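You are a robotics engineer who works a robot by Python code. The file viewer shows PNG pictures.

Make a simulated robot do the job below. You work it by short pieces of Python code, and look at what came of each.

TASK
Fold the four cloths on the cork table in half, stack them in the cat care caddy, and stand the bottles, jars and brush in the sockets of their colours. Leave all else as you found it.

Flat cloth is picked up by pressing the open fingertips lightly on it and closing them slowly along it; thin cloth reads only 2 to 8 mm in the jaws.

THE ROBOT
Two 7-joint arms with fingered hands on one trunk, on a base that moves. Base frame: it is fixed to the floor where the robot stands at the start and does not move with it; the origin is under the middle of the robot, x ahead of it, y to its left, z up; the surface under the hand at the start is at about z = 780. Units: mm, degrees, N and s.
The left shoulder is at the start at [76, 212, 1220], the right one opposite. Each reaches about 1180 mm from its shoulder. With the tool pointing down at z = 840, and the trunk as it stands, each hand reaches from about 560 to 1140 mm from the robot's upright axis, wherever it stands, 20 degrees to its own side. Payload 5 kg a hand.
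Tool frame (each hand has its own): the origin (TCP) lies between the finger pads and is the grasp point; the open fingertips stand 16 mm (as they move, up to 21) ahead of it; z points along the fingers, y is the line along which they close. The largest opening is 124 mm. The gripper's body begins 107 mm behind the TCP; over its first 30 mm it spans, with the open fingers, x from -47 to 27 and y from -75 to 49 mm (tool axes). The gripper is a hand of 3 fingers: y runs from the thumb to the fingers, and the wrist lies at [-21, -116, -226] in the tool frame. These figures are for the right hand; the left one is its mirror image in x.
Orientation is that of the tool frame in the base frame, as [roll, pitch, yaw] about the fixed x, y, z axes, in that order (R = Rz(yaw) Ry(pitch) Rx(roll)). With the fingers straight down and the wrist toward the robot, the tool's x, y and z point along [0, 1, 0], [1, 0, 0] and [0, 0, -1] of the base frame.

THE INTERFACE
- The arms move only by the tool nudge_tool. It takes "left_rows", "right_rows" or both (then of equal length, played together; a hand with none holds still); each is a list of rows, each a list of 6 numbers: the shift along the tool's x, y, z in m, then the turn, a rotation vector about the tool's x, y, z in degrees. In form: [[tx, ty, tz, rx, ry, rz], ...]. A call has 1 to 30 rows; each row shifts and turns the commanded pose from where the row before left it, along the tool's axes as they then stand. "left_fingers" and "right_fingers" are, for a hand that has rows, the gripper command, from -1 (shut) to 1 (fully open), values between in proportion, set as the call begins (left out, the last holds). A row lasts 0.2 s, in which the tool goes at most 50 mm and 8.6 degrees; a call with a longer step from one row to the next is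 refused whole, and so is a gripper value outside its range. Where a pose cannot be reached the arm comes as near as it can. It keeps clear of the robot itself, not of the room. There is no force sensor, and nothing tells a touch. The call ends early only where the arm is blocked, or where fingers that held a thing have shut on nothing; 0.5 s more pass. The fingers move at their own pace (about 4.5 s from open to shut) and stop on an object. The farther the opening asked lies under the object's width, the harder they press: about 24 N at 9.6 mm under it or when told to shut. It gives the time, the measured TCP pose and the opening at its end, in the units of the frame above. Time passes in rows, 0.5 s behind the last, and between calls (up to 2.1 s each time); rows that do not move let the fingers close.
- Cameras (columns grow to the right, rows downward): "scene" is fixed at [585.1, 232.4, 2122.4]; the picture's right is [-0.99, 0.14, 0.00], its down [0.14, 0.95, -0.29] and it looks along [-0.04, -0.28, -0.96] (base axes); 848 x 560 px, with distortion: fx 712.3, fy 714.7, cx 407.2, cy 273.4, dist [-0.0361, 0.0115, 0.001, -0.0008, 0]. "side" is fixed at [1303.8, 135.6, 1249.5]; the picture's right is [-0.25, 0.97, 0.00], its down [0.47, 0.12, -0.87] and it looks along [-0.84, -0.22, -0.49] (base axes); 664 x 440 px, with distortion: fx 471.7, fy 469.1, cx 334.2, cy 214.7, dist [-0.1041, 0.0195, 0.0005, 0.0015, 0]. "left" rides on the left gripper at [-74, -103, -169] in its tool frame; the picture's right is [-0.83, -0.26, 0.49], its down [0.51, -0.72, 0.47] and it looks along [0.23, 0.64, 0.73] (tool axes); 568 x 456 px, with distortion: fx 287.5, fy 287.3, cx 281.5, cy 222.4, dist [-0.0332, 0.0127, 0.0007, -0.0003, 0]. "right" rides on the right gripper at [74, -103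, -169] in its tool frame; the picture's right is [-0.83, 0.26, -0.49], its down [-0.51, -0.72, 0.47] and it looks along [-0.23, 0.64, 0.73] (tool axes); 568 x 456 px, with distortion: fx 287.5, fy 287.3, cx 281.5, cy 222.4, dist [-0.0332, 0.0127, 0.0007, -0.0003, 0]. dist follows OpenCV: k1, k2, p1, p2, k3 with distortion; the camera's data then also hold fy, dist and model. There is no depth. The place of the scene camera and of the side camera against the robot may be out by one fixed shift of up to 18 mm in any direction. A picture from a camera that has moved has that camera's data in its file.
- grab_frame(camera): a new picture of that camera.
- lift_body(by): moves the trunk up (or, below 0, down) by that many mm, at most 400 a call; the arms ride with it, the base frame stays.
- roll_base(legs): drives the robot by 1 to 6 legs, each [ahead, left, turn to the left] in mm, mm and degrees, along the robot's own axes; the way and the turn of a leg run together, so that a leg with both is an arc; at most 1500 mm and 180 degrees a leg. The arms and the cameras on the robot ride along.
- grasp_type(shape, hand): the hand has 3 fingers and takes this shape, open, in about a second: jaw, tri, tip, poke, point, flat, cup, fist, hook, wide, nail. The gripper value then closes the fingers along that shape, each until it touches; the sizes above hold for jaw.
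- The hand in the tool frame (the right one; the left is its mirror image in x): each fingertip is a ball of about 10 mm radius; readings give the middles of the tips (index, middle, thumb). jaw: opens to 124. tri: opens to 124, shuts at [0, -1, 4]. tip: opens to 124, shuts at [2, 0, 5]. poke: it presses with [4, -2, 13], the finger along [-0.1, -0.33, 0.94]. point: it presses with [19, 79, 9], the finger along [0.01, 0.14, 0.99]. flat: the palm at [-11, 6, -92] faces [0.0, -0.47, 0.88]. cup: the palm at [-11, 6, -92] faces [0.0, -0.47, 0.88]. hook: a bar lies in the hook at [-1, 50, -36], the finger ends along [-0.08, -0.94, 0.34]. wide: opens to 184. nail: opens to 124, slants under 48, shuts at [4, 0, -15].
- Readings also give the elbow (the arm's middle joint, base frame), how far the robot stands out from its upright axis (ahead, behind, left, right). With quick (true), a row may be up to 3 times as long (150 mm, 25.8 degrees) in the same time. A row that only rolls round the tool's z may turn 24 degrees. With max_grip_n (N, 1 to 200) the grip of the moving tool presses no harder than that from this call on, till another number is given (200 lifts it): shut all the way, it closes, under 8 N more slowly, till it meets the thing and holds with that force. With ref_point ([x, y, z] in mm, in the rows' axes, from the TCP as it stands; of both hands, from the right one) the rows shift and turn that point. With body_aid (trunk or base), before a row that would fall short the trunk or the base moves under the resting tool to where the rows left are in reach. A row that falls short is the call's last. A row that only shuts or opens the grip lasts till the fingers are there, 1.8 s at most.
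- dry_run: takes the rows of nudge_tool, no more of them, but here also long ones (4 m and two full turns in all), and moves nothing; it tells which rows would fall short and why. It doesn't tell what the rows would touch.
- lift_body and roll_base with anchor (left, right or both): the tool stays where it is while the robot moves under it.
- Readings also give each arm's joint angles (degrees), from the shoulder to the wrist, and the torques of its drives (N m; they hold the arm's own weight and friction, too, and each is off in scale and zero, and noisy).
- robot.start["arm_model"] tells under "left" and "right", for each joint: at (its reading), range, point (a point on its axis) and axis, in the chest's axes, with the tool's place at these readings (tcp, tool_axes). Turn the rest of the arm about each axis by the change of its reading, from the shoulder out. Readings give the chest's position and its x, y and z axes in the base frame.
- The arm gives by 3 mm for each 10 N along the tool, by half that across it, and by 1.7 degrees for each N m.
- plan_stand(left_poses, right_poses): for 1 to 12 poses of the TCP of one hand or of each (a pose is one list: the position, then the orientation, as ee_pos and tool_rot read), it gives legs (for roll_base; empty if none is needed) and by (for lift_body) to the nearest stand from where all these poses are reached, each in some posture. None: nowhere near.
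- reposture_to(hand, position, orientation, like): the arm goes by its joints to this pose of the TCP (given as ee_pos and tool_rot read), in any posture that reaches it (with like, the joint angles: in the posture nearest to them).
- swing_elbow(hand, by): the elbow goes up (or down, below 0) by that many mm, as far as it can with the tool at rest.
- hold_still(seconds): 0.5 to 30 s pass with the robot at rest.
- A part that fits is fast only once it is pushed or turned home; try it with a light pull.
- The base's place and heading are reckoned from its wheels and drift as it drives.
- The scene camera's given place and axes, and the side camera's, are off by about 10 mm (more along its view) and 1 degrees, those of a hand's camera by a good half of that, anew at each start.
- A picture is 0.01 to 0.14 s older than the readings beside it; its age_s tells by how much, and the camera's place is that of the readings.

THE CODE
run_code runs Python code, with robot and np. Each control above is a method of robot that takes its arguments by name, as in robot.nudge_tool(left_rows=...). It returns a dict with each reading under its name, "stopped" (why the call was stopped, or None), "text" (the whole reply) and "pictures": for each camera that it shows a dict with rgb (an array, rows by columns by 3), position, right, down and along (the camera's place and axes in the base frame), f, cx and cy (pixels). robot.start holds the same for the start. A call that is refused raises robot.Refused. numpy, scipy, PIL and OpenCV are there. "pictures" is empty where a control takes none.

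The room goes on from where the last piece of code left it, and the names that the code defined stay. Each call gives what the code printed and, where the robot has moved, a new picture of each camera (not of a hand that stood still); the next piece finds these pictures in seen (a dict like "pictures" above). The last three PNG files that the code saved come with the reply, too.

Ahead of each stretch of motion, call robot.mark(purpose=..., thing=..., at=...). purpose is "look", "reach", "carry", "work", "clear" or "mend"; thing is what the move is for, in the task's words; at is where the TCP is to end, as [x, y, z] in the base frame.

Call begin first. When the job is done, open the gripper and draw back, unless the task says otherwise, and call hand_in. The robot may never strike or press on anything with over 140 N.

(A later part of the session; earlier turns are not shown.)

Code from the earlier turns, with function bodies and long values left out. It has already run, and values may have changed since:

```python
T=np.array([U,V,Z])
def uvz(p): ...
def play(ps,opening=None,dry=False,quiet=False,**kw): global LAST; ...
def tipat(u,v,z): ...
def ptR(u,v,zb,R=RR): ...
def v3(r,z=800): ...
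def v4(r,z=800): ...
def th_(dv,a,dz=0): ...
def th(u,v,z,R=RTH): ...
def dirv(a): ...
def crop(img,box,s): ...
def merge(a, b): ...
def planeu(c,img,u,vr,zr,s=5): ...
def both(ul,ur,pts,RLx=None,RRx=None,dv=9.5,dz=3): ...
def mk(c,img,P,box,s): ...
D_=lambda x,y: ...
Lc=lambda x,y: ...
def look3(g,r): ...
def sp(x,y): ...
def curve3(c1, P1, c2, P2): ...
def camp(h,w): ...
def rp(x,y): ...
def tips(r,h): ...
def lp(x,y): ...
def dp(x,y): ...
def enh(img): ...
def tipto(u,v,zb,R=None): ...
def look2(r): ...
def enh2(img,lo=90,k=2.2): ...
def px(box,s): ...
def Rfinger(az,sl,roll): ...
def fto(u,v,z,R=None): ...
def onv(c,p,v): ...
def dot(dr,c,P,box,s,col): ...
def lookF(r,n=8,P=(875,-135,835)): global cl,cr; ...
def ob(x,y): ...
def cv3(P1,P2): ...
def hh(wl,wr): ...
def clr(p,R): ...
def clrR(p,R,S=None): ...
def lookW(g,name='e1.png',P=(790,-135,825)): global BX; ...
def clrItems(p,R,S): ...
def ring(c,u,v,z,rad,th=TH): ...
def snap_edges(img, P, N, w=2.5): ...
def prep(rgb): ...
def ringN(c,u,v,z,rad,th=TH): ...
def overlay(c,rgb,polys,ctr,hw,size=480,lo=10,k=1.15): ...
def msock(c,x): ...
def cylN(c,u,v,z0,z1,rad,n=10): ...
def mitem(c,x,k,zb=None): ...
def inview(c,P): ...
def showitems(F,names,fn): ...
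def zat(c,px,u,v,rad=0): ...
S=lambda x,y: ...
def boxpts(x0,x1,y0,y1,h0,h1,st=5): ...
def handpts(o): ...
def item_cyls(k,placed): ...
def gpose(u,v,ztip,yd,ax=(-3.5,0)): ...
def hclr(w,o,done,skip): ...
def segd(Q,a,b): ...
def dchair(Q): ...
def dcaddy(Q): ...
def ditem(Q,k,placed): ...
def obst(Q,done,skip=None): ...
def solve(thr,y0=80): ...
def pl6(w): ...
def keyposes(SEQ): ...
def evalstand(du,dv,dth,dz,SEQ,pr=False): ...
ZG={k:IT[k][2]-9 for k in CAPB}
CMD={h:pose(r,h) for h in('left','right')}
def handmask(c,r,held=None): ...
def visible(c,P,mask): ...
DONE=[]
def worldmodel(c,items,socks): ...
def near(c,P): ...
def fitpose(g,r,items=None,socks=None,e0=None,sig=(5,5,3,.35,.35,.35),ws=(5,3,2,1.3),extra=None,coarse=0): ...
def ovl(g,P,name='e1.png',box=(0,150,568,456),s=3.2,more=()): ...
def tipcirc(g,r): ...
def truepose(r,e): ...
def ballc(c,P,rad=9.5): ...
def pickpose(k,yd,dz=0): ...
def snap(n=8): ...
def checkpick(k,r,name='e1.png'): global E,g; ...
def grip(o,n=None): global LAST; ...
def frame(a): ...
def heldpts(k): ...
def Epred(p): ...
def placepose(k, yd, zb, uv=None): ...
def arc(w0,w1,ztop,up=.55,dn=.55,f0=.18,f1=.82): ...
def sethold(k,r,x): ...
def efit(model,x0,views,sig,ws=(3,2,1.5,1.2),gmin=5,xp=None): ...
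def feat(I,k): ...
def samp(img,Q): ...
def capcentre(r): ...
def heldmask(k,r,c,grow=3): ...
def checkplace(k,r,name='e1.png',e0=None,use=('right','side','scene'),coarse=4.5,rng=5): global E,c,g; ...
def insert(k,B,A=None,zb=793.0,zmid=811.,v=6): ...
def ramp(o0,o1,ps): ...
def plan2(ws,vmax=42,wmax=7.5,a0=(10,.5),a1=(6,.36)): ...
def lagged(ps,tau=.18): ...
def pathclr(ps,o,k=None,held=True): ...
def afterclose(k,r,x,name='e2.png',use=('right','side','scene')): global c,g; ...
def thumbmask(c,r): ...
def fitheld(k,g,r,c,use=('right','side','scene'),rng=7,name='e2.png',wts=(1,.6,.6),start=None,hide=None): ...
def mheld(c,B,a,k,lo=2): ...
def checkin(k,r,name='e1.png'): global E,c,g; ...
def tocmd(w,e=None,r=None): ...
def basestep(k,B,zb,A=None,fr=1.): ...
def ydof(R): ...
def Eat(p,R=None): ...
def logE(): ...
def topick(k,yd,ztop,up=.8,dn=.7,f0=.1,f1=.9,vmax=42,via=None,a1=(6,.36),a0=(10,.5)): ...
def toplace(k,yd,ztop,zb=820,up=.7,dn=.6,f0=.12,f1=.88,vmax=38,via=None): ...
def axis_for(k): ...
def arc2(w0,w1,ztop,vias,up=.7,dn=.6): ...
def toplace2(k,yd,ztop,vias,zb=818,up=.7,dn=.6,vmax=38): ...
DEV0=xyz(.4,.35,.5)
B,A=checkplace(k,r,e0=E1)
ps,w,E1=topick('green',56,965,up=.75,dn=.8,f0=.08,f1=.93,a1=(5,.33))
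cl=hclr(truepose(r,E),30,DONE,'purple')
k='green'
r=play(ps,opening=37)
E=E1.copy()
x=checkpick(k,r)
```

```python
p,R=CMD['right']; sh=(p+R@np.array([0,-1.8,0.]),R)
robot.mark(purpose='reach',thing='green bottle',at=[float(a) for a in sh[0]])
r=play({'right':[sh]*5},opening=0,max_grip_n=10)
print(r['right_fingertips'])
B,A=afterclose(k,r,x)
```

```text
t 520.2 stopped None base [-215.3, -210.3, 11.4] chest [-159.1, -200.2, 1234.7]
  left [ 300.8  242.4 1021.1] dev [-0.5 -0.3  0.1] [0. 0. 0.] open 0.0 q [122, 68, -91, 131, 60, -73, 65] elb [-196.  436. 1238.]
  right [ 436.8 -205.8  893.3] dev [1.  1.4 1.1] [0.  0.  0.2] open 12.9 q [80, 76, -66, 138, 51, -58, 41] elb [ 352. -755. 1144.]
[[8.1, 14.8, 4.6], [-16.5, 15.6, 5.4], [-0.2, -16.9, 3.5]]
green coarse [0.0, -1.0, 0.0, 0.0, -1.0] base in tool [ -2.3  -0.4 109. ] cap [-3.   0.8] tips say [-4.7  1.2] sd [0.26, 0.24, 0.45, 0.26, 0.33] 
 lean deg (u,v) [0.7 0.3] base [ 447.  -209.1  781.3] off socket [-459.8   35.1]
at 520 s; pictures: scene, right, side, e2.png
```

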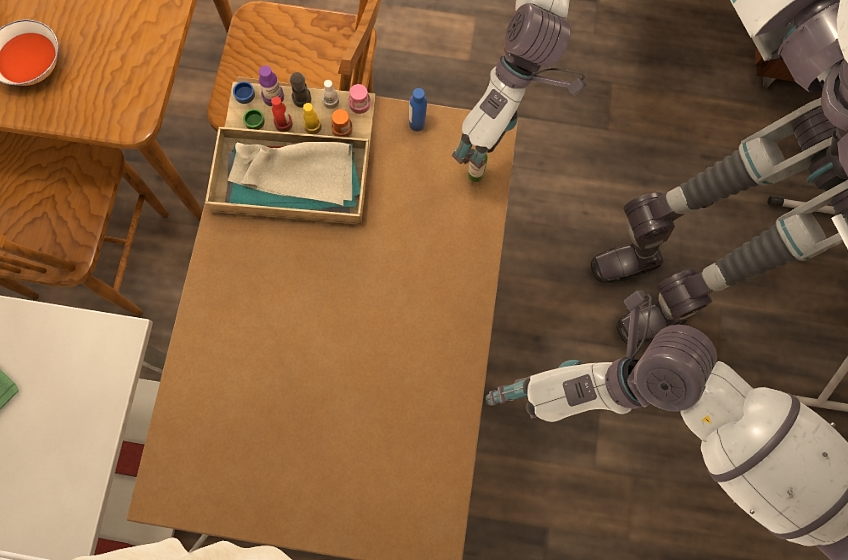

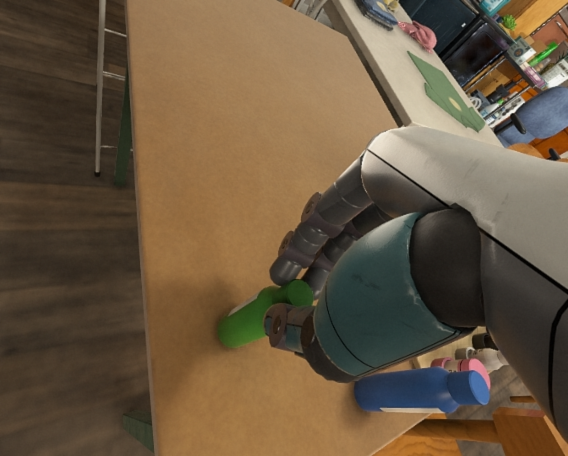

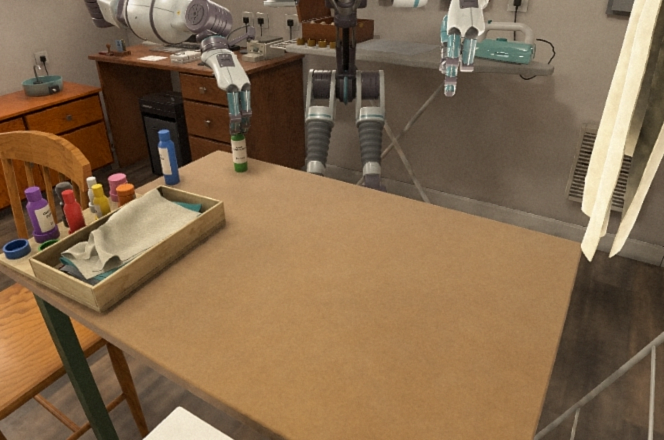

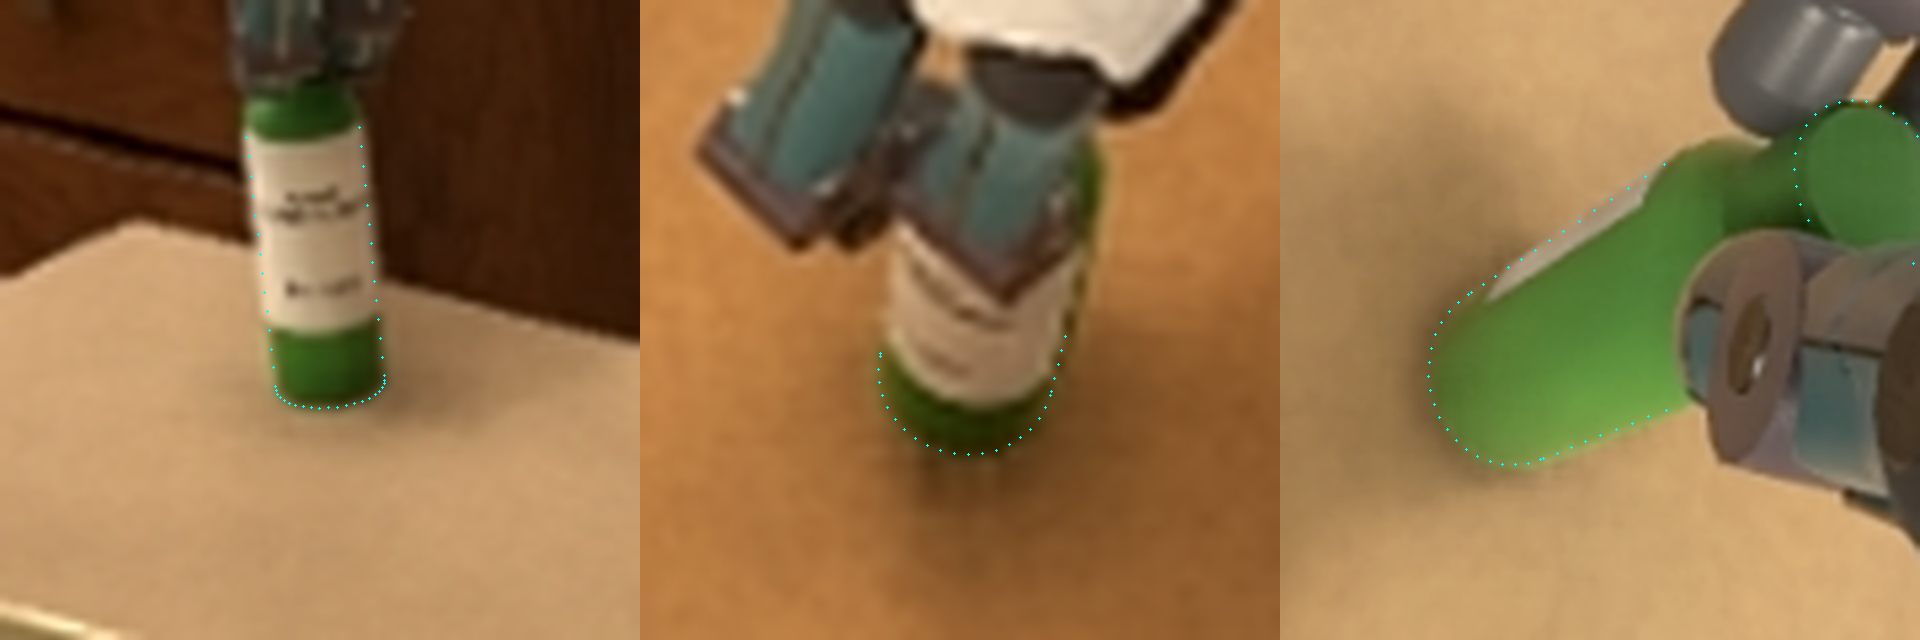

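```python
for yd in (25,34,44,56,65):
    w_=placepose('green',yd,793); print(yd,[ (round(float(a[0]),1),a[1]) for a in (hclr(w_,13,DONE,'green'),hclr(w_,26,DONE,'green'),hclr(w_,36,DONE,'green'))])
for yd,zt,vias,up,dn in [(44,985,[(.12,(0,8),-25),(.45,(0,38),-3),(.78,(0,52),0),(.99,(0,38),-5)],.5,.6),(44,1025,[(.12,(0,0),-45),(.45,(0,0),-10),(.75,(0,0),0),(.96,(0,0),-4)],.4,.8)]:
    ps,w,E1=toplace2('green',yd,zt,vias,up=up,dn=dn)
    print(zt,uvz(w[0]).round(1)); pathclr(ps,13,'green'); play(ps,dry=True)
    print(np.array([uvz(p) for p,R in ps['right']]).round(0).tolist())
```

```text
25 [(13.4, 'red'), (11.9, 'red'), (9.9, 'red')]
34 [(14.0, 'red'), (12.5, 'red'), (12.1, 'red')]
44 [(16.0, 'purple'), (12.1, 'purple'), (10.0, 'purple')]
56 [(14.9, 'purple'), (9.8, 'purple'), (7.6, 'purple')]
65 [(16.0, 'purple'), (10.7, 'purple'), (7.8, 'purple')]
985 [ 901.1 -239.3  930.9]
cmd 20 120blu 123blu 125blu 121*blu 95*blu 78*blu 72*blu 58*cad 36*cad 27*cad 28*cad 28*cad 28*cad 28*cad 27*cad 24*cad 25*cad 22*cad 20*cad 20*cad
lag 44 119blu 120blu 120blu 121blu 122blu 124blu 123blu 122blu 117blu 109*blu 100*blu 90*blu 81*blu 76*blu 72*blu 72*blu 65*cad 52*cad 42*cad 31*cad 26*cad 27*cad 27*cad 28*cad 28*cad 28*cad 28*cad 28*cad 28*cad 28*cad 27*cad 26*cad 23*cad 20*cad 18*cad 20*cad 19*cad 17*cad 18*cad 18*cad 19*cad 19*cad 20*cad 20*cad
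dry 20 every row is in reach
[[436.0, -207.0, 900.0], [436.0, -207.0, 912.0], [436.0, -207.0, 930.0], [449.0, -206.0, 949.0], [485.0, -204.0, 959.0], [521.0, -200.0, 966.0], [558.0, -194.0, 973.0], [594.0, -188.0, 978.0], [632.0, -184.0, 981.0], [669.0, -183.0, 983.0], [707.0, -182.0, 984.0], [744.0, -181.0, 985.0], [782.0, -180.0, 985.0], [819.0, -181.0, 985.0], [856.0, -186.0, 984.0], [892.0, -197.0, 981.0], [900.0, -230.0, 971.0], [901.0, -239.0, 953.0], [901.0, -239.0, 939.0], [901.0, -239.0, 931.0]]
1025 [ 901.1 -239.3  930.9]
cmd 20 120blu 123blu 125blu 126*blu 99*blu 74*blu 55*blu 51*blu 62*blu 61*cad 64*cad 48*yel 39*yel 26*red 22*red 26*red 34*red 27*cad 20*cad 20*cad
lag 44 119blu 120blu 120blu 121blu 122blu 124blu 124blu 125blu 122blu 113*blu 103*blu 91*blu 79*blu 68*blu 59*blu 52*blu 50*blu 52*blu 57*blu 65*cad 61*cad 61*cad 63*cad 65*cad 54*yel 44*yel 39*yel 39*yel 32*red 23*red 22*red 21*red 16*red 17*red 24*red 27*red 27*red 25*cad 21*cad 20*cad 20*cad 20*cad 20*cad 20*cad
dry 20 every row is in reach
[[436.0, -207.0, 900.0], [436.0, -207.0, 912.0], [436.0, -207.0, 930.0], [441.0, -208.0, 956.0], [474.0, -210.0, 974.0], [509.0, -212.0, 986.0], [545.0, -215.0, 997.0], [582.0, -217.0, 1005.0], [620.0, -220.0, 1012.0], [657.0, -222.0, 1016.0], [695.0, -225.0, 1020.0], [732.0, -228.0, 1023.0], [769.0, -230.0, 1025.0], [807.0, -233.0, 1025.0], [845.0, -235.0, 1024.0], [883.0, -238.0, 1021.0], [901.0, -239.0, 993.0], [901.0, -239.0, 962.0], [901.0, -239.0, 942.0], [901.0, -239.0, 931.0]]
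at 520 s; pictures: scene, side
```

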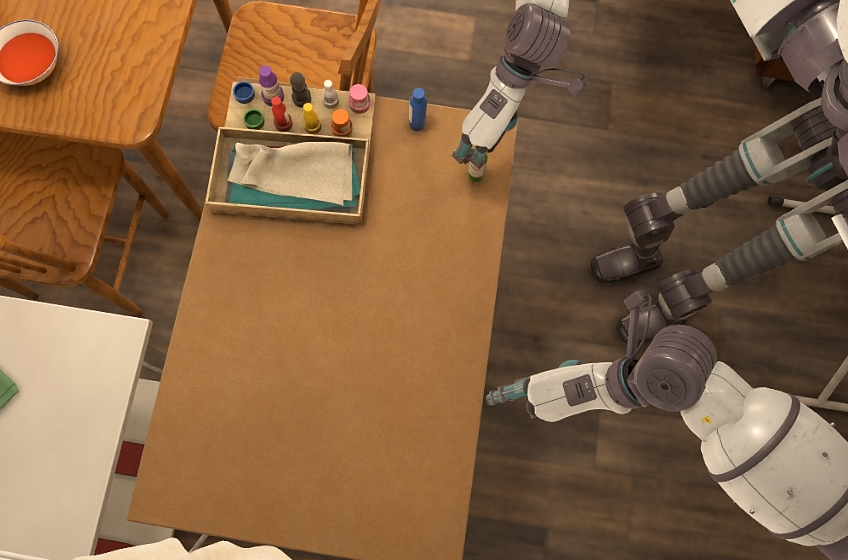

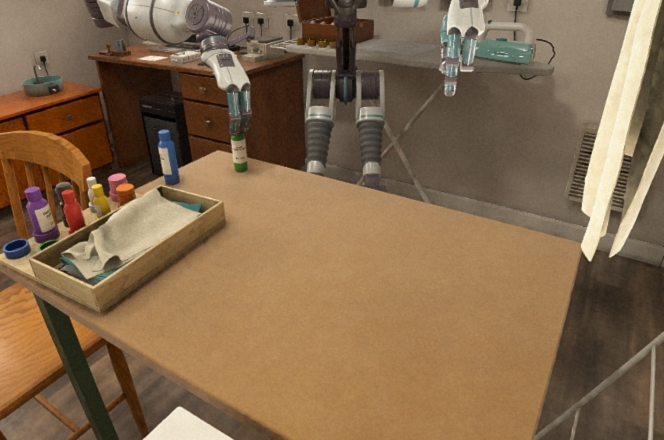

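```python
ps,w,E1=toplace2('green',38,1012,[(.12,(0,4),-40),(.45,(0,20),-10),(.76,(0,30),0),(.95,(0,17),-4)],up=.42,dn=.72)
pathclr(ps,13,'green'); ok=play(ps,dry=True)
mins=[]
for p,R in lagged(ps)['right']:
    p=p+Eat(p)[:3]; mins.append(min(obst((p+handpts(13)@R.T)@T.T,DONE,k)[0],obst((p+heldpts(k)@R.T)@T.T,DONE,k)[0]))
print(min(mins))
if ok and min(mins)>16:
    robot.mark(purpose='carry',thing='green bottle',at=[float(a) for a in w[0]])
    r=play(ps); B,A=checkplace(k,r,e0=E1); logE()
```

```text
cmd 20 120blu 123blu 125blu 124*blu 98*blu 75*blu 62*blu 63*blu 55*cad 48*cad 51*cad 47*yel 35*yel 28*red 13*red 23*red 32*red 23*cad 20*cad 20*cad
lag 44 119blu 120blu 120blu 121blu 122blu 124blu 124blu 124blu 121blu 112*blu 101*blu 91*blu 80*blu 71*blu 65*blu 61*blu 61*blu 65*blu 60*cad 51*cad 47*cad 48*cad 50*cad 52*cad 53*cad 43*yel 36*yel 34*yel 33*red 21*red 13*red 10*red 12*red 19*red 24*red 25*red 26*cad 21*cad 19*cad 19*cad 20*cad 20*cad 20*cad 20*cad
dry 20 every row is in reach
10.789540236305314
at 520 s; pictures: scene, side
```

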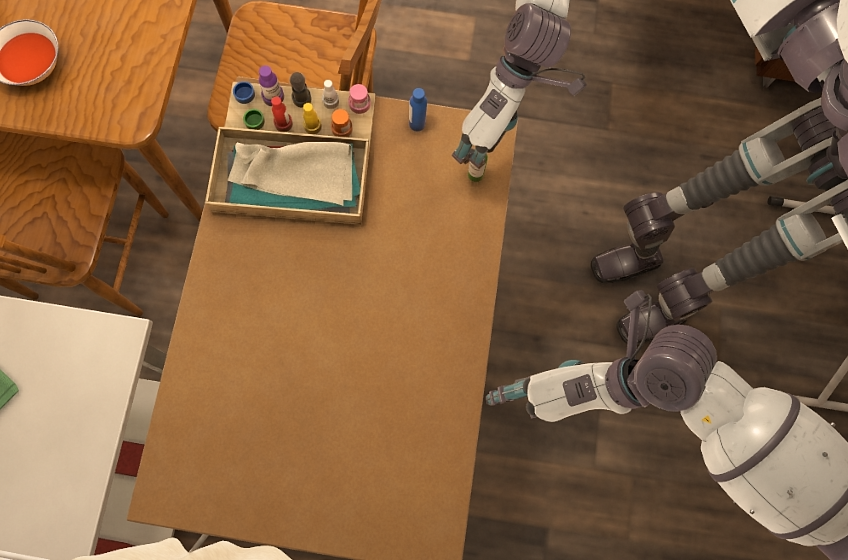

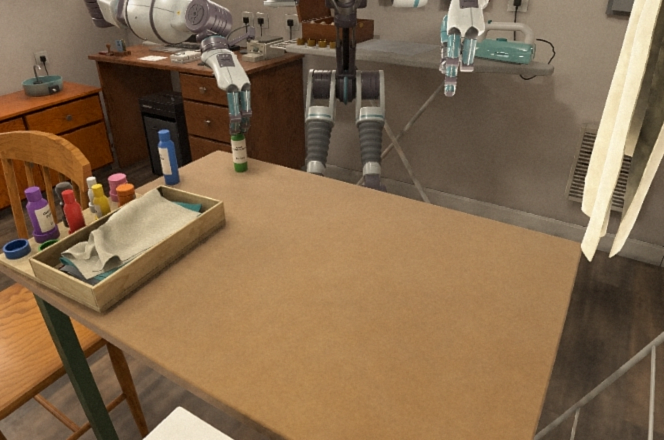

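```python
def minclr(ps,o,k):
    m=[]
    for q in (ps,lagged(ps)):
        for p,R in q['right']:
            p=p+Eat(p)[:3]; m.append(min(obst((p+handpts(o)@R.T)@T.T,DONE,k)[0],obst((p+heldpts(k)@R.T)@T.T,DONE,k)[0]))
    return min(m)
ps,w,E1=toplace2('green',38,995,[(.12,(0,8),-28),(.45,(0,36),-4),(.78,(0,50),0),(.98,(0,34),-4)],up=.48,dn=.68)
pathclr(ps,13,'green'); ok=play(ps,dry=True); m=minclr(ps,13,k); print(m)
if ok and m>16:
    robot.mark(purpose='carry',thing='green bottle',at=[float(a) for a in w[0]])
    r=play(ps); B,A=checkplace(k,r,e0=E1); logE()
```

```text
cmd 20 120blu 123blu 125blu 123*blu 98*blu 79*blu 71*blu 67*cad 45*cad 36*cad 37*cad 38*cad 38*cad 38*cad 32*red 35*cad 31*red 23*cad 20*cad 20*cad
lag 44 119blu 120blu 120blu 121blu 122blu 124blu 124blu 123blu 120blu 112*blu 102*blu 92*blu 83*blu 76*blu 72*blu 71*blu 73*blu 61*cad 51*cad 40*cad 35*cad 36*cad 37*cad 37*cad 38*cad 38*cad 38*cad 38*cad 38*cad 36*red 30*red 29*red 28*red 26*red 26*red 25*cad 23*cad 19*cad 18*cad 19*cad 19*cad 20*cad 20*cad 20*cad
dry 20 every row is in reach
18.832016502090962
t 524.8 stopped None base [-215.3, -210.4, 11.4] chest [-158.9, -200.3, 1233.9]
  left [ 300.9  242.3 1021.3] dev [-0.4 -0.4  0.3] [0.  0.1 0. ] open 0.0 q [122, 68, -91, 131, 60, -73, 65] elb [-196.  436. 1238.]
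  right [ 901.8 -238.7  932. ] dev [0.6 0.3 1.2] [ 0.  -0.1  0.2] open 9.9 q [97, 52, -61, 68, 72, -58, 2] elb [ 460. -585. 1122.]
true-told [ 2.4 -3.5 -5.1] rot [-0.43, 0.11, -0.18] sd [0.75, 0.63, 1.03] edges 86 / 87 mad 0.06 [] ['green', 'blue']
green coarse [1.0, 1.0, 0.0, 0.0, 1.0] base in tool [ -1.4   1.3 109.4] cap [-3.4  1.4] tips say [-4.4  2. ] sd [0.21, 0.22, 0.42, 0.28, 0.33] 
 lean deg (u,v) [-0.1 -0.9] base [ 907.7 -242.5  817.5] off socket [0.9 1.7]
at 525 s; pictures: scene, right, side, e3.png, e1.png
```

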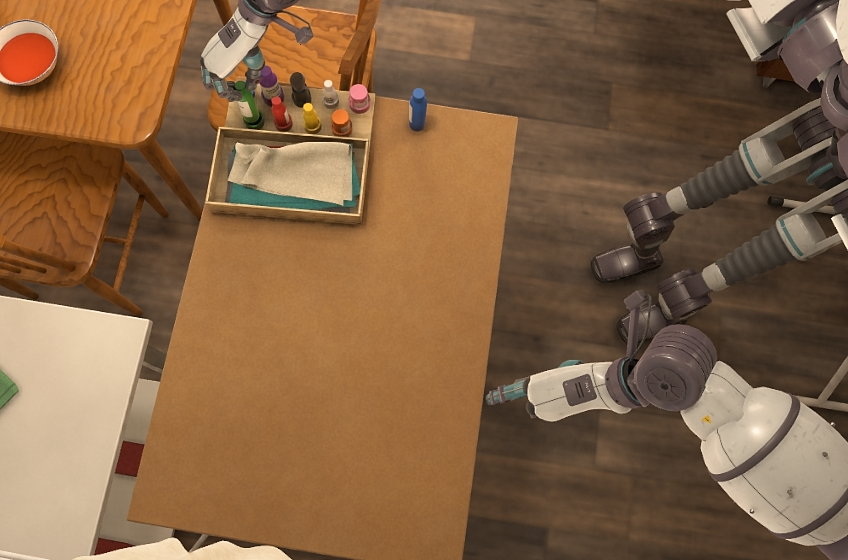

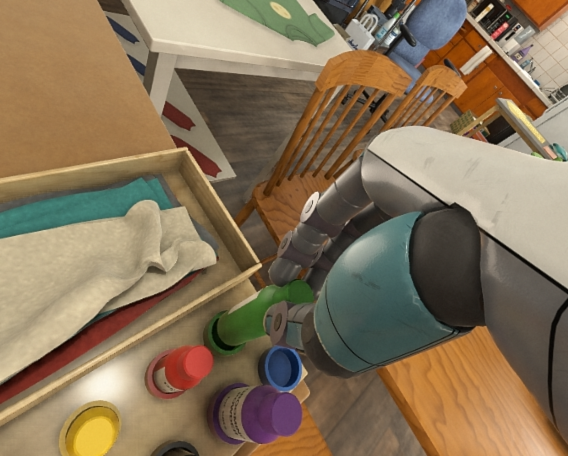

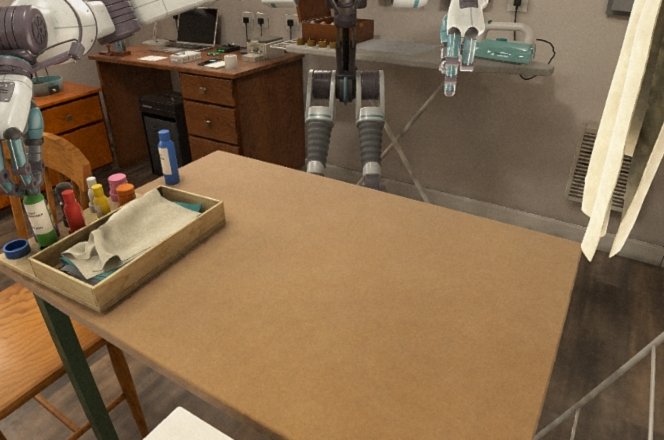

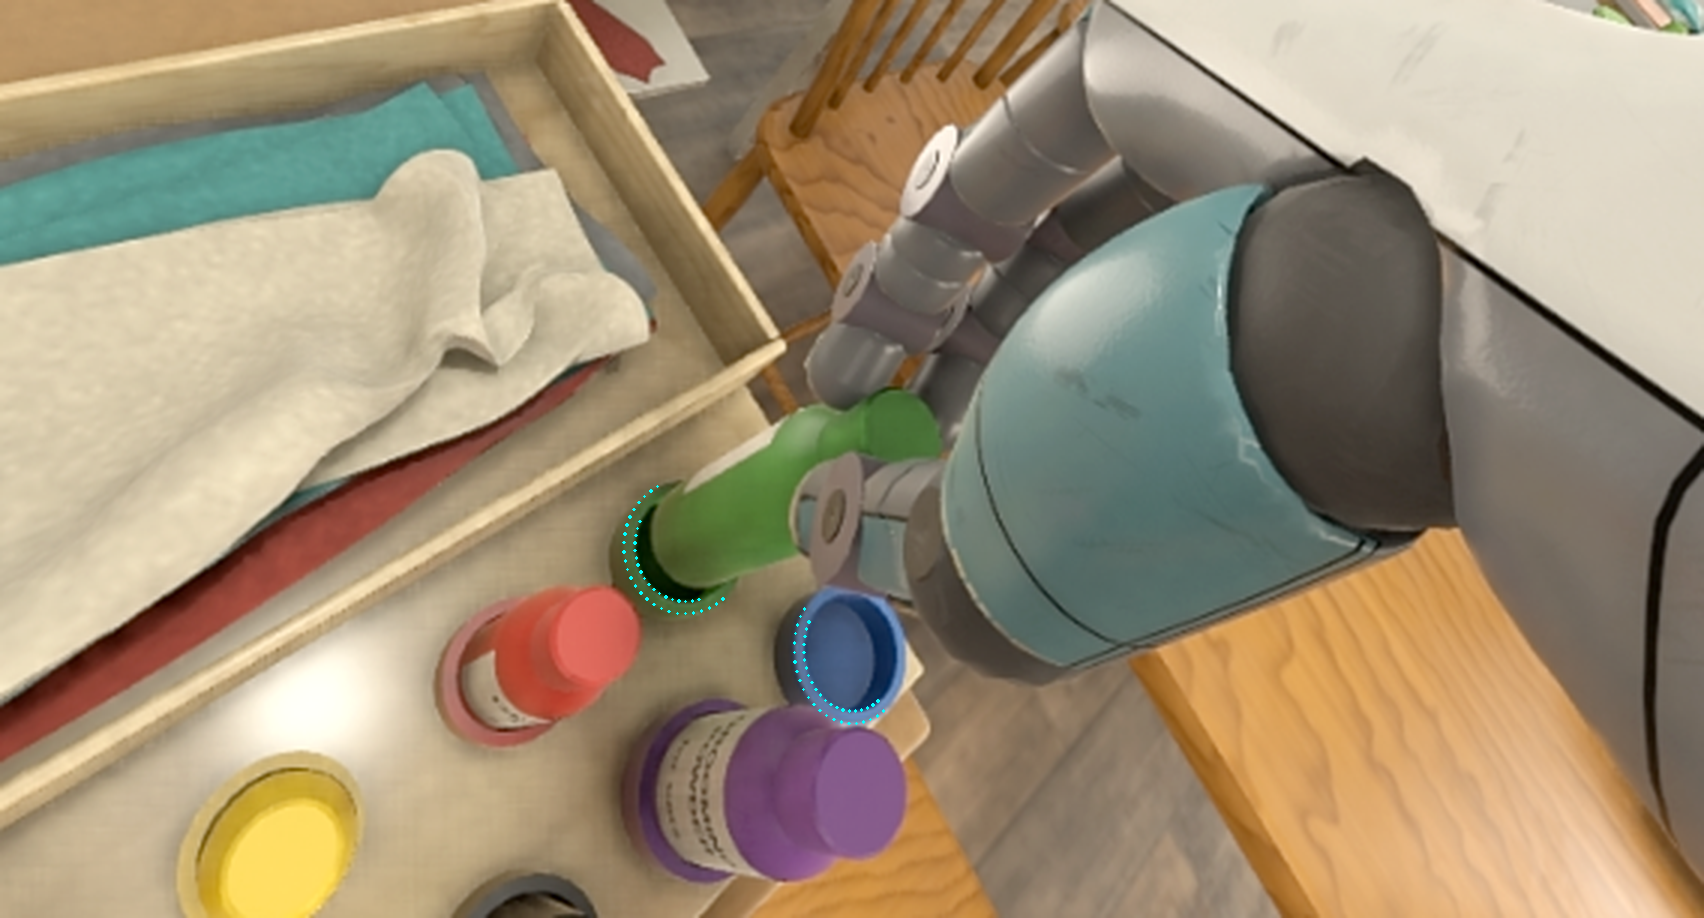

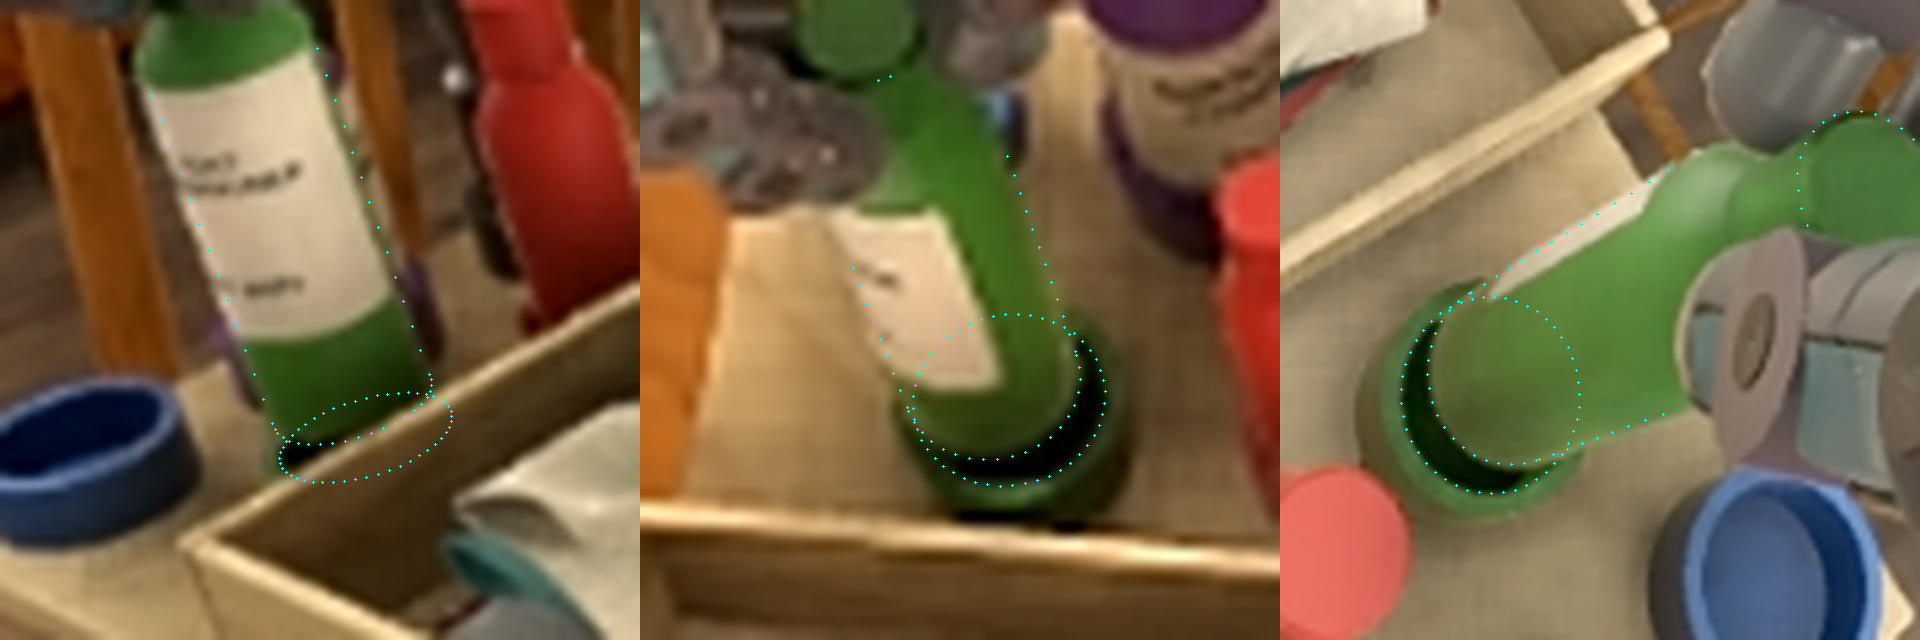

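```python
ps=insert(k,B,A=A,zb=793,zmid=811.5)
robot.mark(purpose='carry',thing='green bottle',at=[float(a) for a in ps['right'][-1][0]])
r=play(ps,quiet=True); checkin(k,r)
```

```text
base by hand pose [ 907.7 -243.   794. ] [1.  1.1] dev [1.2 1.2 1.7] [[9.3, 14.0, 4.6], [-16.5, 15.6, 5.4], [0.8, -15.4, 4.8]] [38.76, 11.1, 15.84, 6.71, 0.13, 1.33, 0.19]
at 526 s; pictures: scene, right, side, e1.png
```

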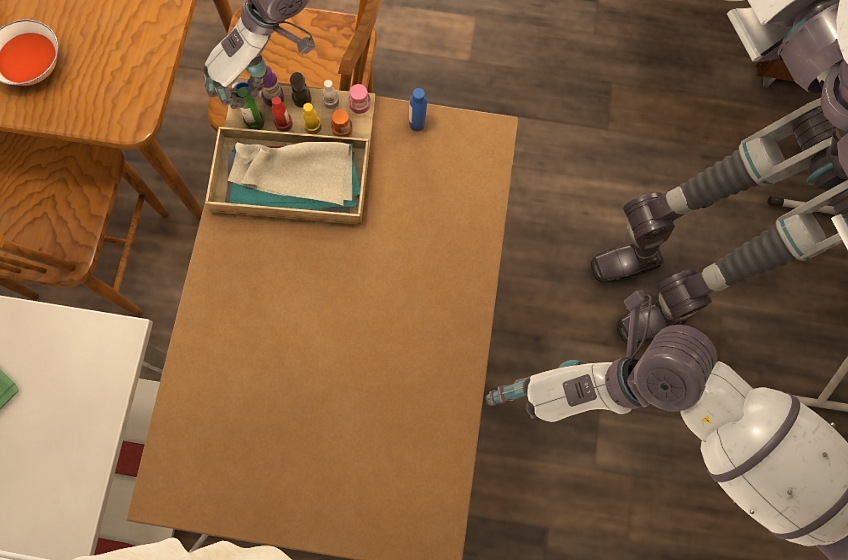

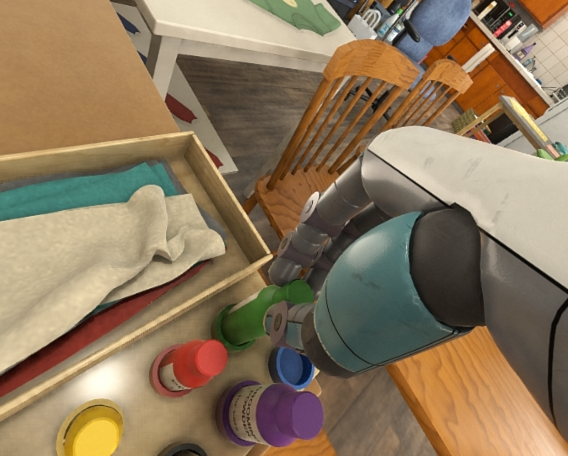

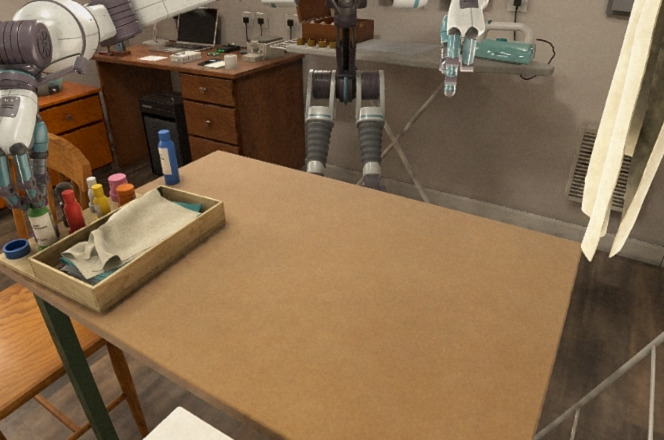

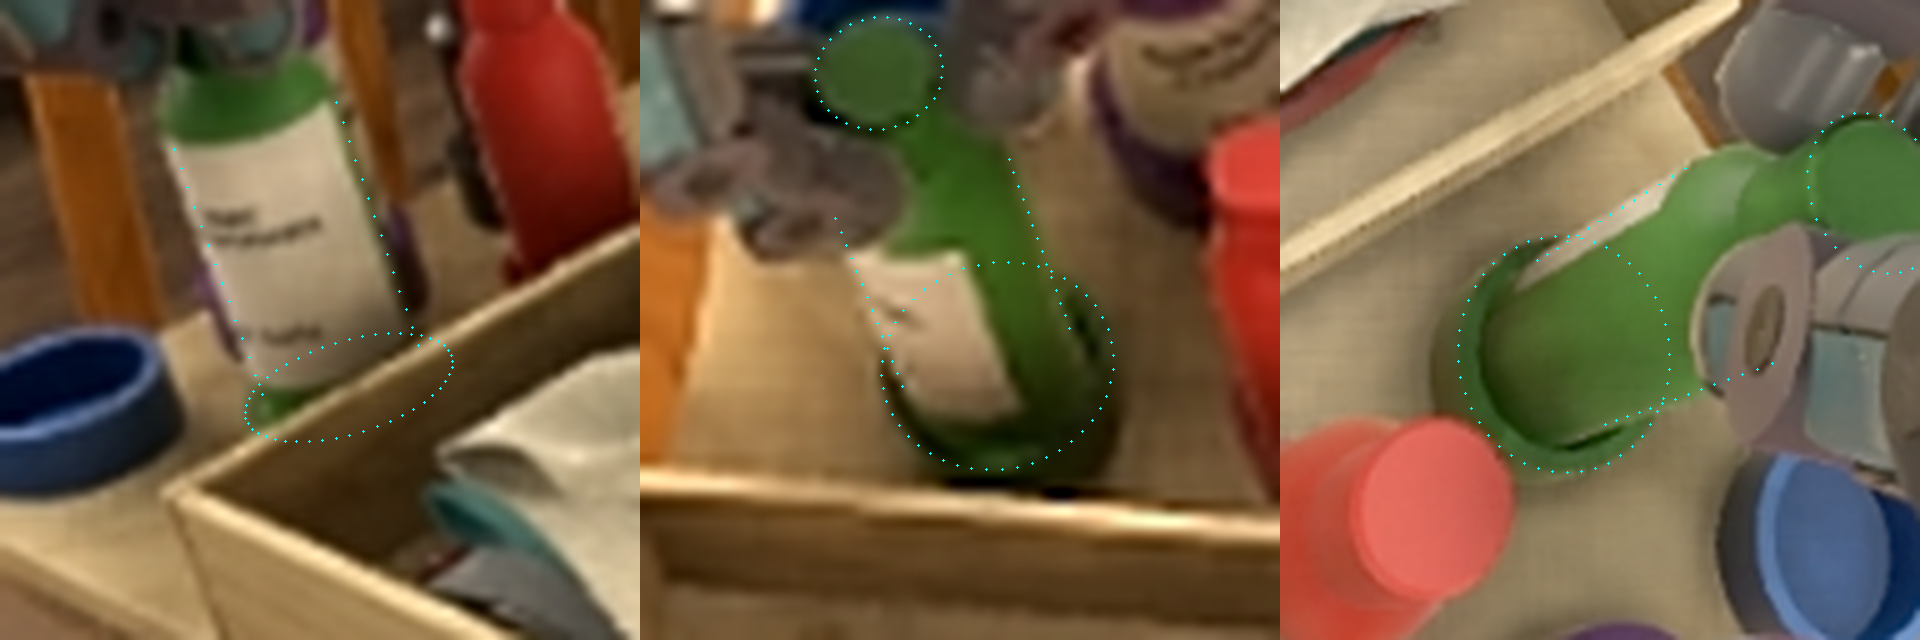

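```python
if 'green' not in DONE: DONE.append('green')
print(hclr(truepose(r,E),28,DONE,'green'))
ps,w,E1=topick('blue',50,972,up=.78,dn=.8,f0=.1,f1=.9,a1=(5,.33))
pathclr(ps,(27,37),held=False); play(ps,dry=True)
print(np.array([uvz(p) for p,R in ps['right']]).round(0).tolist())
print(hclr(pickpose('blue',50),37,DONE,'blue'))
```

```text
(np.float64(14.732360522875696), 'red')
cmd 16 3gre 8gre 29gre 45gre 48gre 67red 77red 85yel 71blu 52blu 48blu 30blu 12blu 8blu 8blu 7blu
lag 36 2gre 4gre 5gre 6gre 9gre 15gre 23gre 31gre 37gre 41gre 44gre 51gre 63gre 66red 72red 81red 83yel 87yel 78blu 65blu 54blu 49blu 45blu 39blu 31blu 23blu 16blu 11blu 9blu 8blu 8blu 8blu 8blu 8blu 7blu 7blu
dry 16 every row is in reach
[[901.0, -239.0, 917.0], [901.0, -239.0, 932.0], [901.0, -239.0, 954.0], [875.0, -243.0, 971.0], [835.0, -250.0, 972.0], [794.0, -258.0, 972.0], [752.0, -265.0, 972.0], [711.0, -272.0, 972.0], [671.0, -279.0, 972.0], [629.0, -286.0, 972.0], [588.0, -293.0, 969.0], [572.0, -296.0, 950.0], [572.0, -296.0, 930.0], [572.0, -296.0, 917.0], [572.0, -296.0, 908.0], [572.0, -296.0, 902.0]]
(np.float64(83.13114156681289), 'pink')
at 526 s; pictures: scene, side
```

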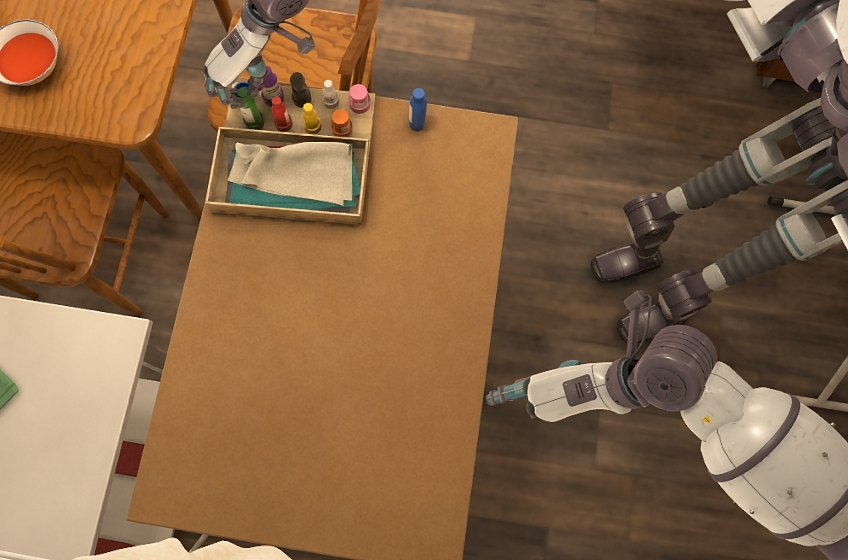

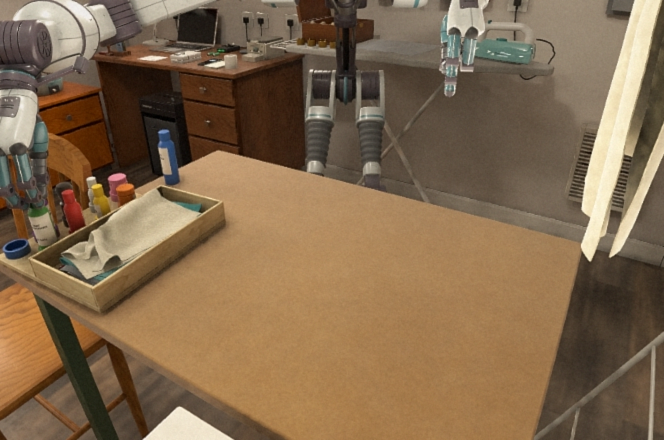

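```python
robot.mark(purpose='clear',thing='green bottle',at=[float(a) for a in ps['right'][2][0]])
grip(27)
k='blue'
robot.mark(purpose='reach',thing='blue bottle',at=[float(a) for a in w[0]])
r=play(ps,opening=37); E=E1.copy(); x=checkpick(k,r); logE()
```

```text
t 527.9 None opening 28.1 [[8.8, 23.1, 5.0], [-16.4, 22.2, 5.3], [0.2, -24.4, 3.4]] dev [0.9 1.2 2.2]
t 531.5 stopped None base [-215.3, -210.3, 11.4] chest [-159.1, -200.0, 1235.4]
  left [ 300.7  242.5 1021.6] dev [-0.6 -0.2  0.6] [0. 0. 0.] open 0.0 q [122, 68, -91, 131, 60, -73, 65] elb [-196.  436. 1239.]
  right [ 572.4 -294.3  903.2] dev [0.7 2.  1.1] [-0.1  0.1  0.2] open 36.9 q [82, 83, -64, 123, 66, -48, 24] elb [ 318. -792. 1185.]
true-told [ 8.1 -2.2 -4. ] rot [-0.17, 0.03, -0.21] sd [0.65, 0.16, 0.92] edges 62 / 66 mad 0.23 ['blue'] ['blue']
blue seen at [ 581.2 -300.4] model [ 581.2 -300.4] sd [0.1 0.1] axis in tool [-3.  -2.5  3.4] want [-3.4  0.7] 4.5 tilt [0.0, 0.003]
at 532 s; pictures: scene, right, side, e1.png
```

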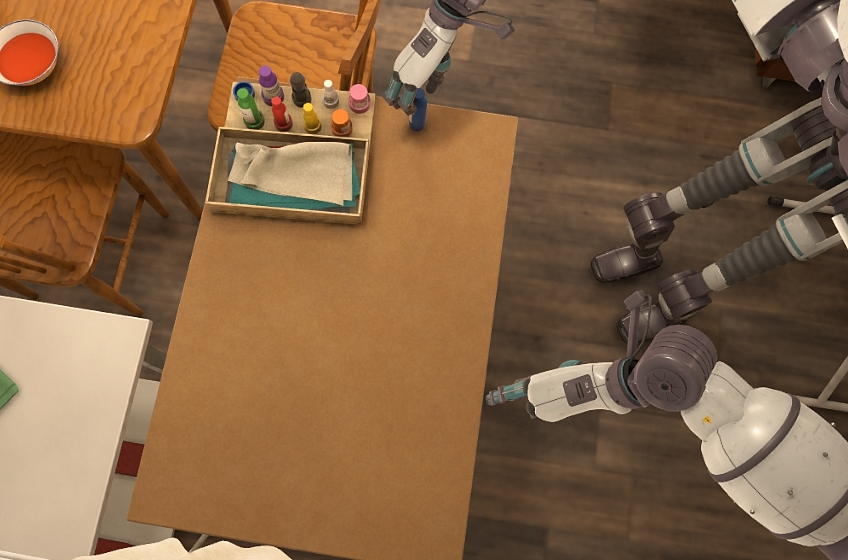

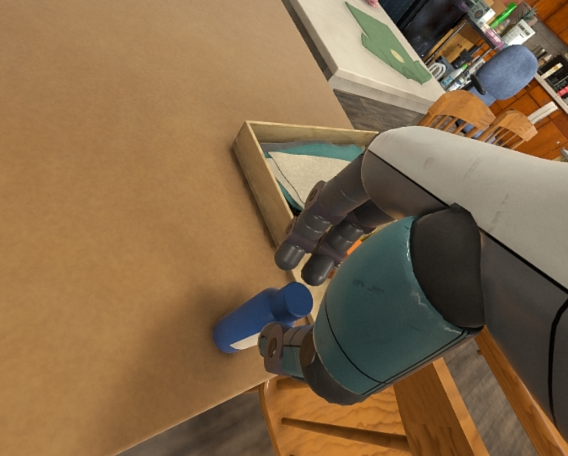

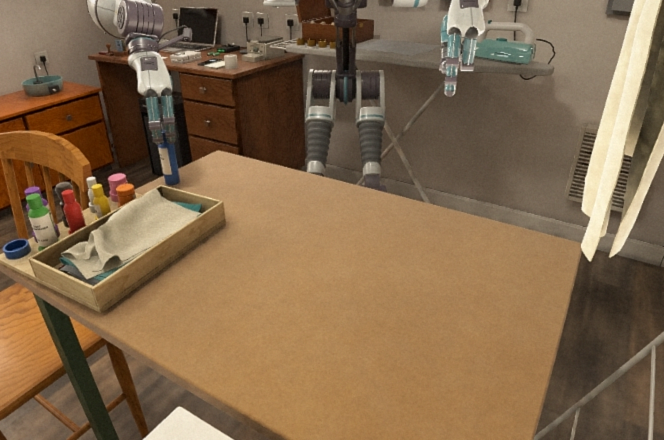

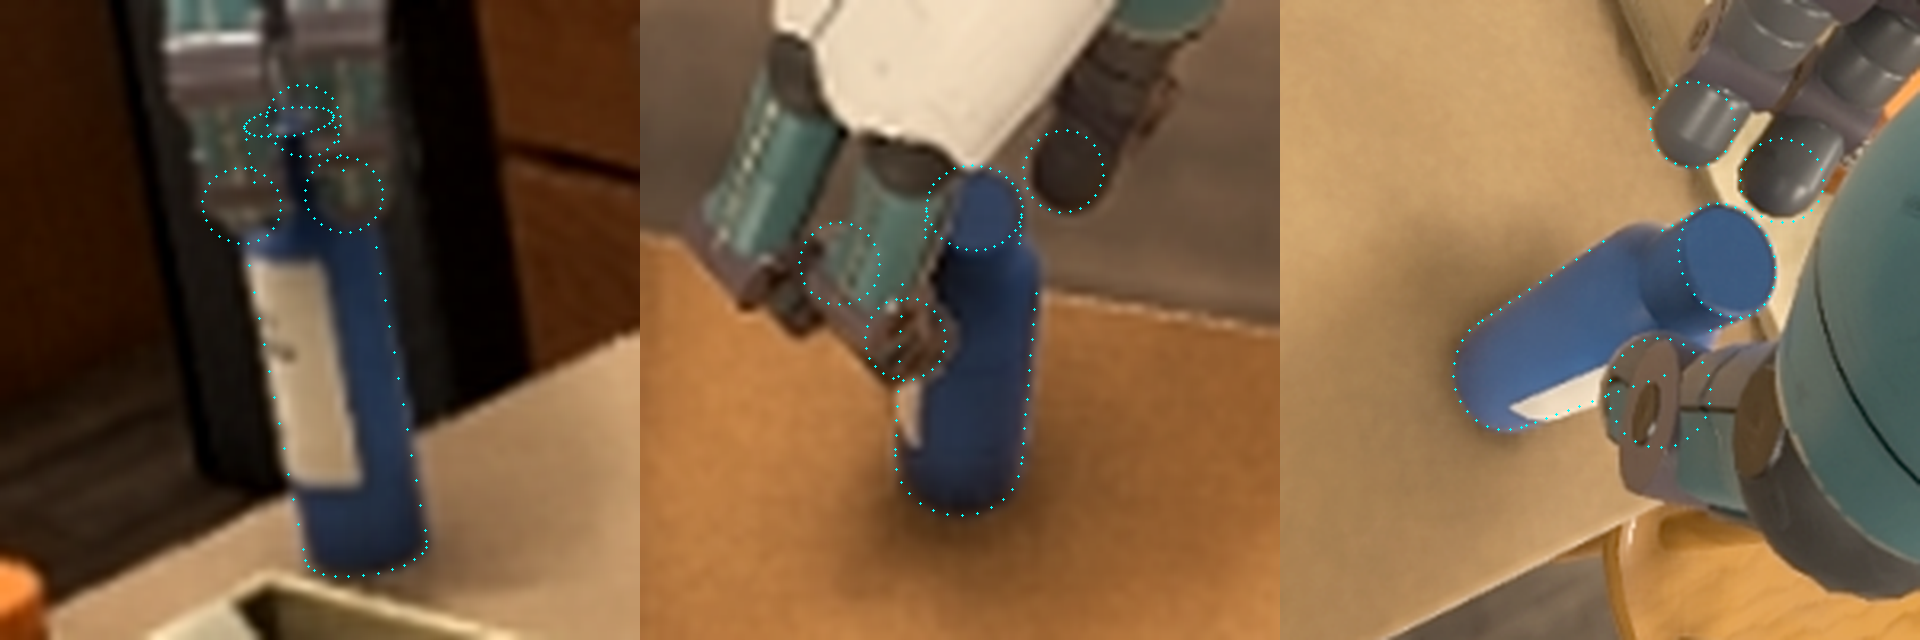

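```python
p,R=CMD['right']; sh=(p+R@np.array([0.3,-2.7,0.]),R)
robot.mark(purpose='reach',thing='blue bottle',at=[float(a) for a in sh[0]])
r=play({'right':[sh]*5},opening=0,max_grip_n=10)
print(r['right_fingertips'])
B,A=afterclose(k,r,x)
for yd in (30,40,50,58,66,75):
    w_=placepose('blue',yd,793); print(yd,[ (round(float(a[0]),1),a[1]) for a in (hclr(w_,13,DONE,'blue'),hclr(w_,28,DONE,'blue'),hclr(w_,40,DONE,'blue'))])
for yd,zt,vias,up,dn in [(52,1040,[(.12,(0,0),-55),(.45,(0,0),-12),(.78,(0,0),0),(.97,(0,0),-3)],.4,.82),(52,1030,[(.12,(0,0),-45),(.45,(0,-8),-8),(.8,(0,-22),0),(.98,(0,-10),-3)],.45,.8)]:
    ps,w,E1=toplace2('blue',yd,zt,vias,up=up,dn=dn)
    print(zt,uvz(w[0]).round(1)); pathclr(ps,13,'blue'); play(ps,dry=True)
```

```text
t 533.0 stopped None base [-215.3, -210.3, 11.4] chest [-159.0, -200.2, 1235.2]
  left [ 300.8  242.4 1021.1] dev [-0.5 -0.3  0.1] [0. 0. 0.] open 0.0 q [122, 68, -91, 131, 60, -73, 65] elb [-196.  436. 1239.]
  right [ 570.7 -296.7  903. ] dev [1.  1.5 0.9] [-0.1 -0.   0.2] open 14.1 q [82, 84, -64, 124, 66, -48, 24] elb [ 316. -793. 1187.]
[[9.3, 13.3, 5.0], [-15.5, 15.6, 5.3], [-0.2, -20.1, 3.9]]
blue coarse [0.0, -2.0, 0.0, -1.0, -2.0] base in tool [ -2.7  -1.7 117.8] cap [-2.7 -1.6] tips say [-4.5 -0.8] sd [0.2, 0.21, 0.44, 0.25, 0.29] 
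 lean deg (u,v) [-0.1 -0.1] base [ 580.  -301.7  781.1] off socket [-361.1   -0.5]
30 [(17.7, 'purple'), (14.4, 'purple'), (9.9, 'purple')]
40 [(18.9, 'purple'), (16.4, 'purple'), (13.5, 'purple')]
50 [(22.1, 'purple'), (20.3, 'purple'), (19.1, 'purple')]
58 [(22.1, 'green'), (22.0, 'green'), (22.0, 'green')]
66 [(17.3, 'green'), (17.3, 'green'), (17.4, 'green')]
75 [(10.8, 'green'), (10.7, 'green'), (10.7, 'green')]
1040 [ 937.8 -295.3  940.1]
cmd 18 91pin 92*pin 92*pin 89*pin 59*pin 42*pin 49*pin 42*cha 44*cha 38*bla 36*pur 25*pur 24*pur 32*pur 27*pur 26*pur 26*pur 26*pur
lag 40 87pin 89pin 91pin 92*pin 92*pin 92*pin 92*pin 91*pin 84*pin 74*pin 62*pin 51*pin 43*pin 41*pin 45*pin 51*pin 44*cha 40*cha 41*cha 44*bla 38*bla 38*bla 40*bla 30*pur 24*pur 24*pur 23*pur 20*pur 18*pur 21*pur 24*pur 22*pur 24*pur 25*pur 25*pur 25*pur 25*pur 25*pur 25*pur 26*pur
dry 18 every row is in reach
1030 [ 937.8 -295.3  940.1]
cmd 18 91pin 92*pin 92*pin 90*pin 60*pin 41*pin 46*pin 35*cha 33*cha 30*bla 32*bla 15*pur 14*pur 29*pur 26*pur 26*pur 26*pur 26*pur
lag 40 87pin 89pin 91pin 92*pin 92*pin 92*pin 92*pin 91*pin 85*pin 75*pin 63*pin 52*pin 43*pin 39*pin 42*pin 47*pin 38*cha 32*cha 31*cha 34*cha 30*bla 30*bla 31*bla 25*pur 15*pur 15*pur 14*pur 13*pur 14*pur 20*pur 22*pur 22*pur 23*pur 24*pur 25*pur 25*pur 25*pur 25*pur 25*pur 26*pur
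dry 18 every row is in reach
at 533 s; pictures: scene, right, side, e2.png
```

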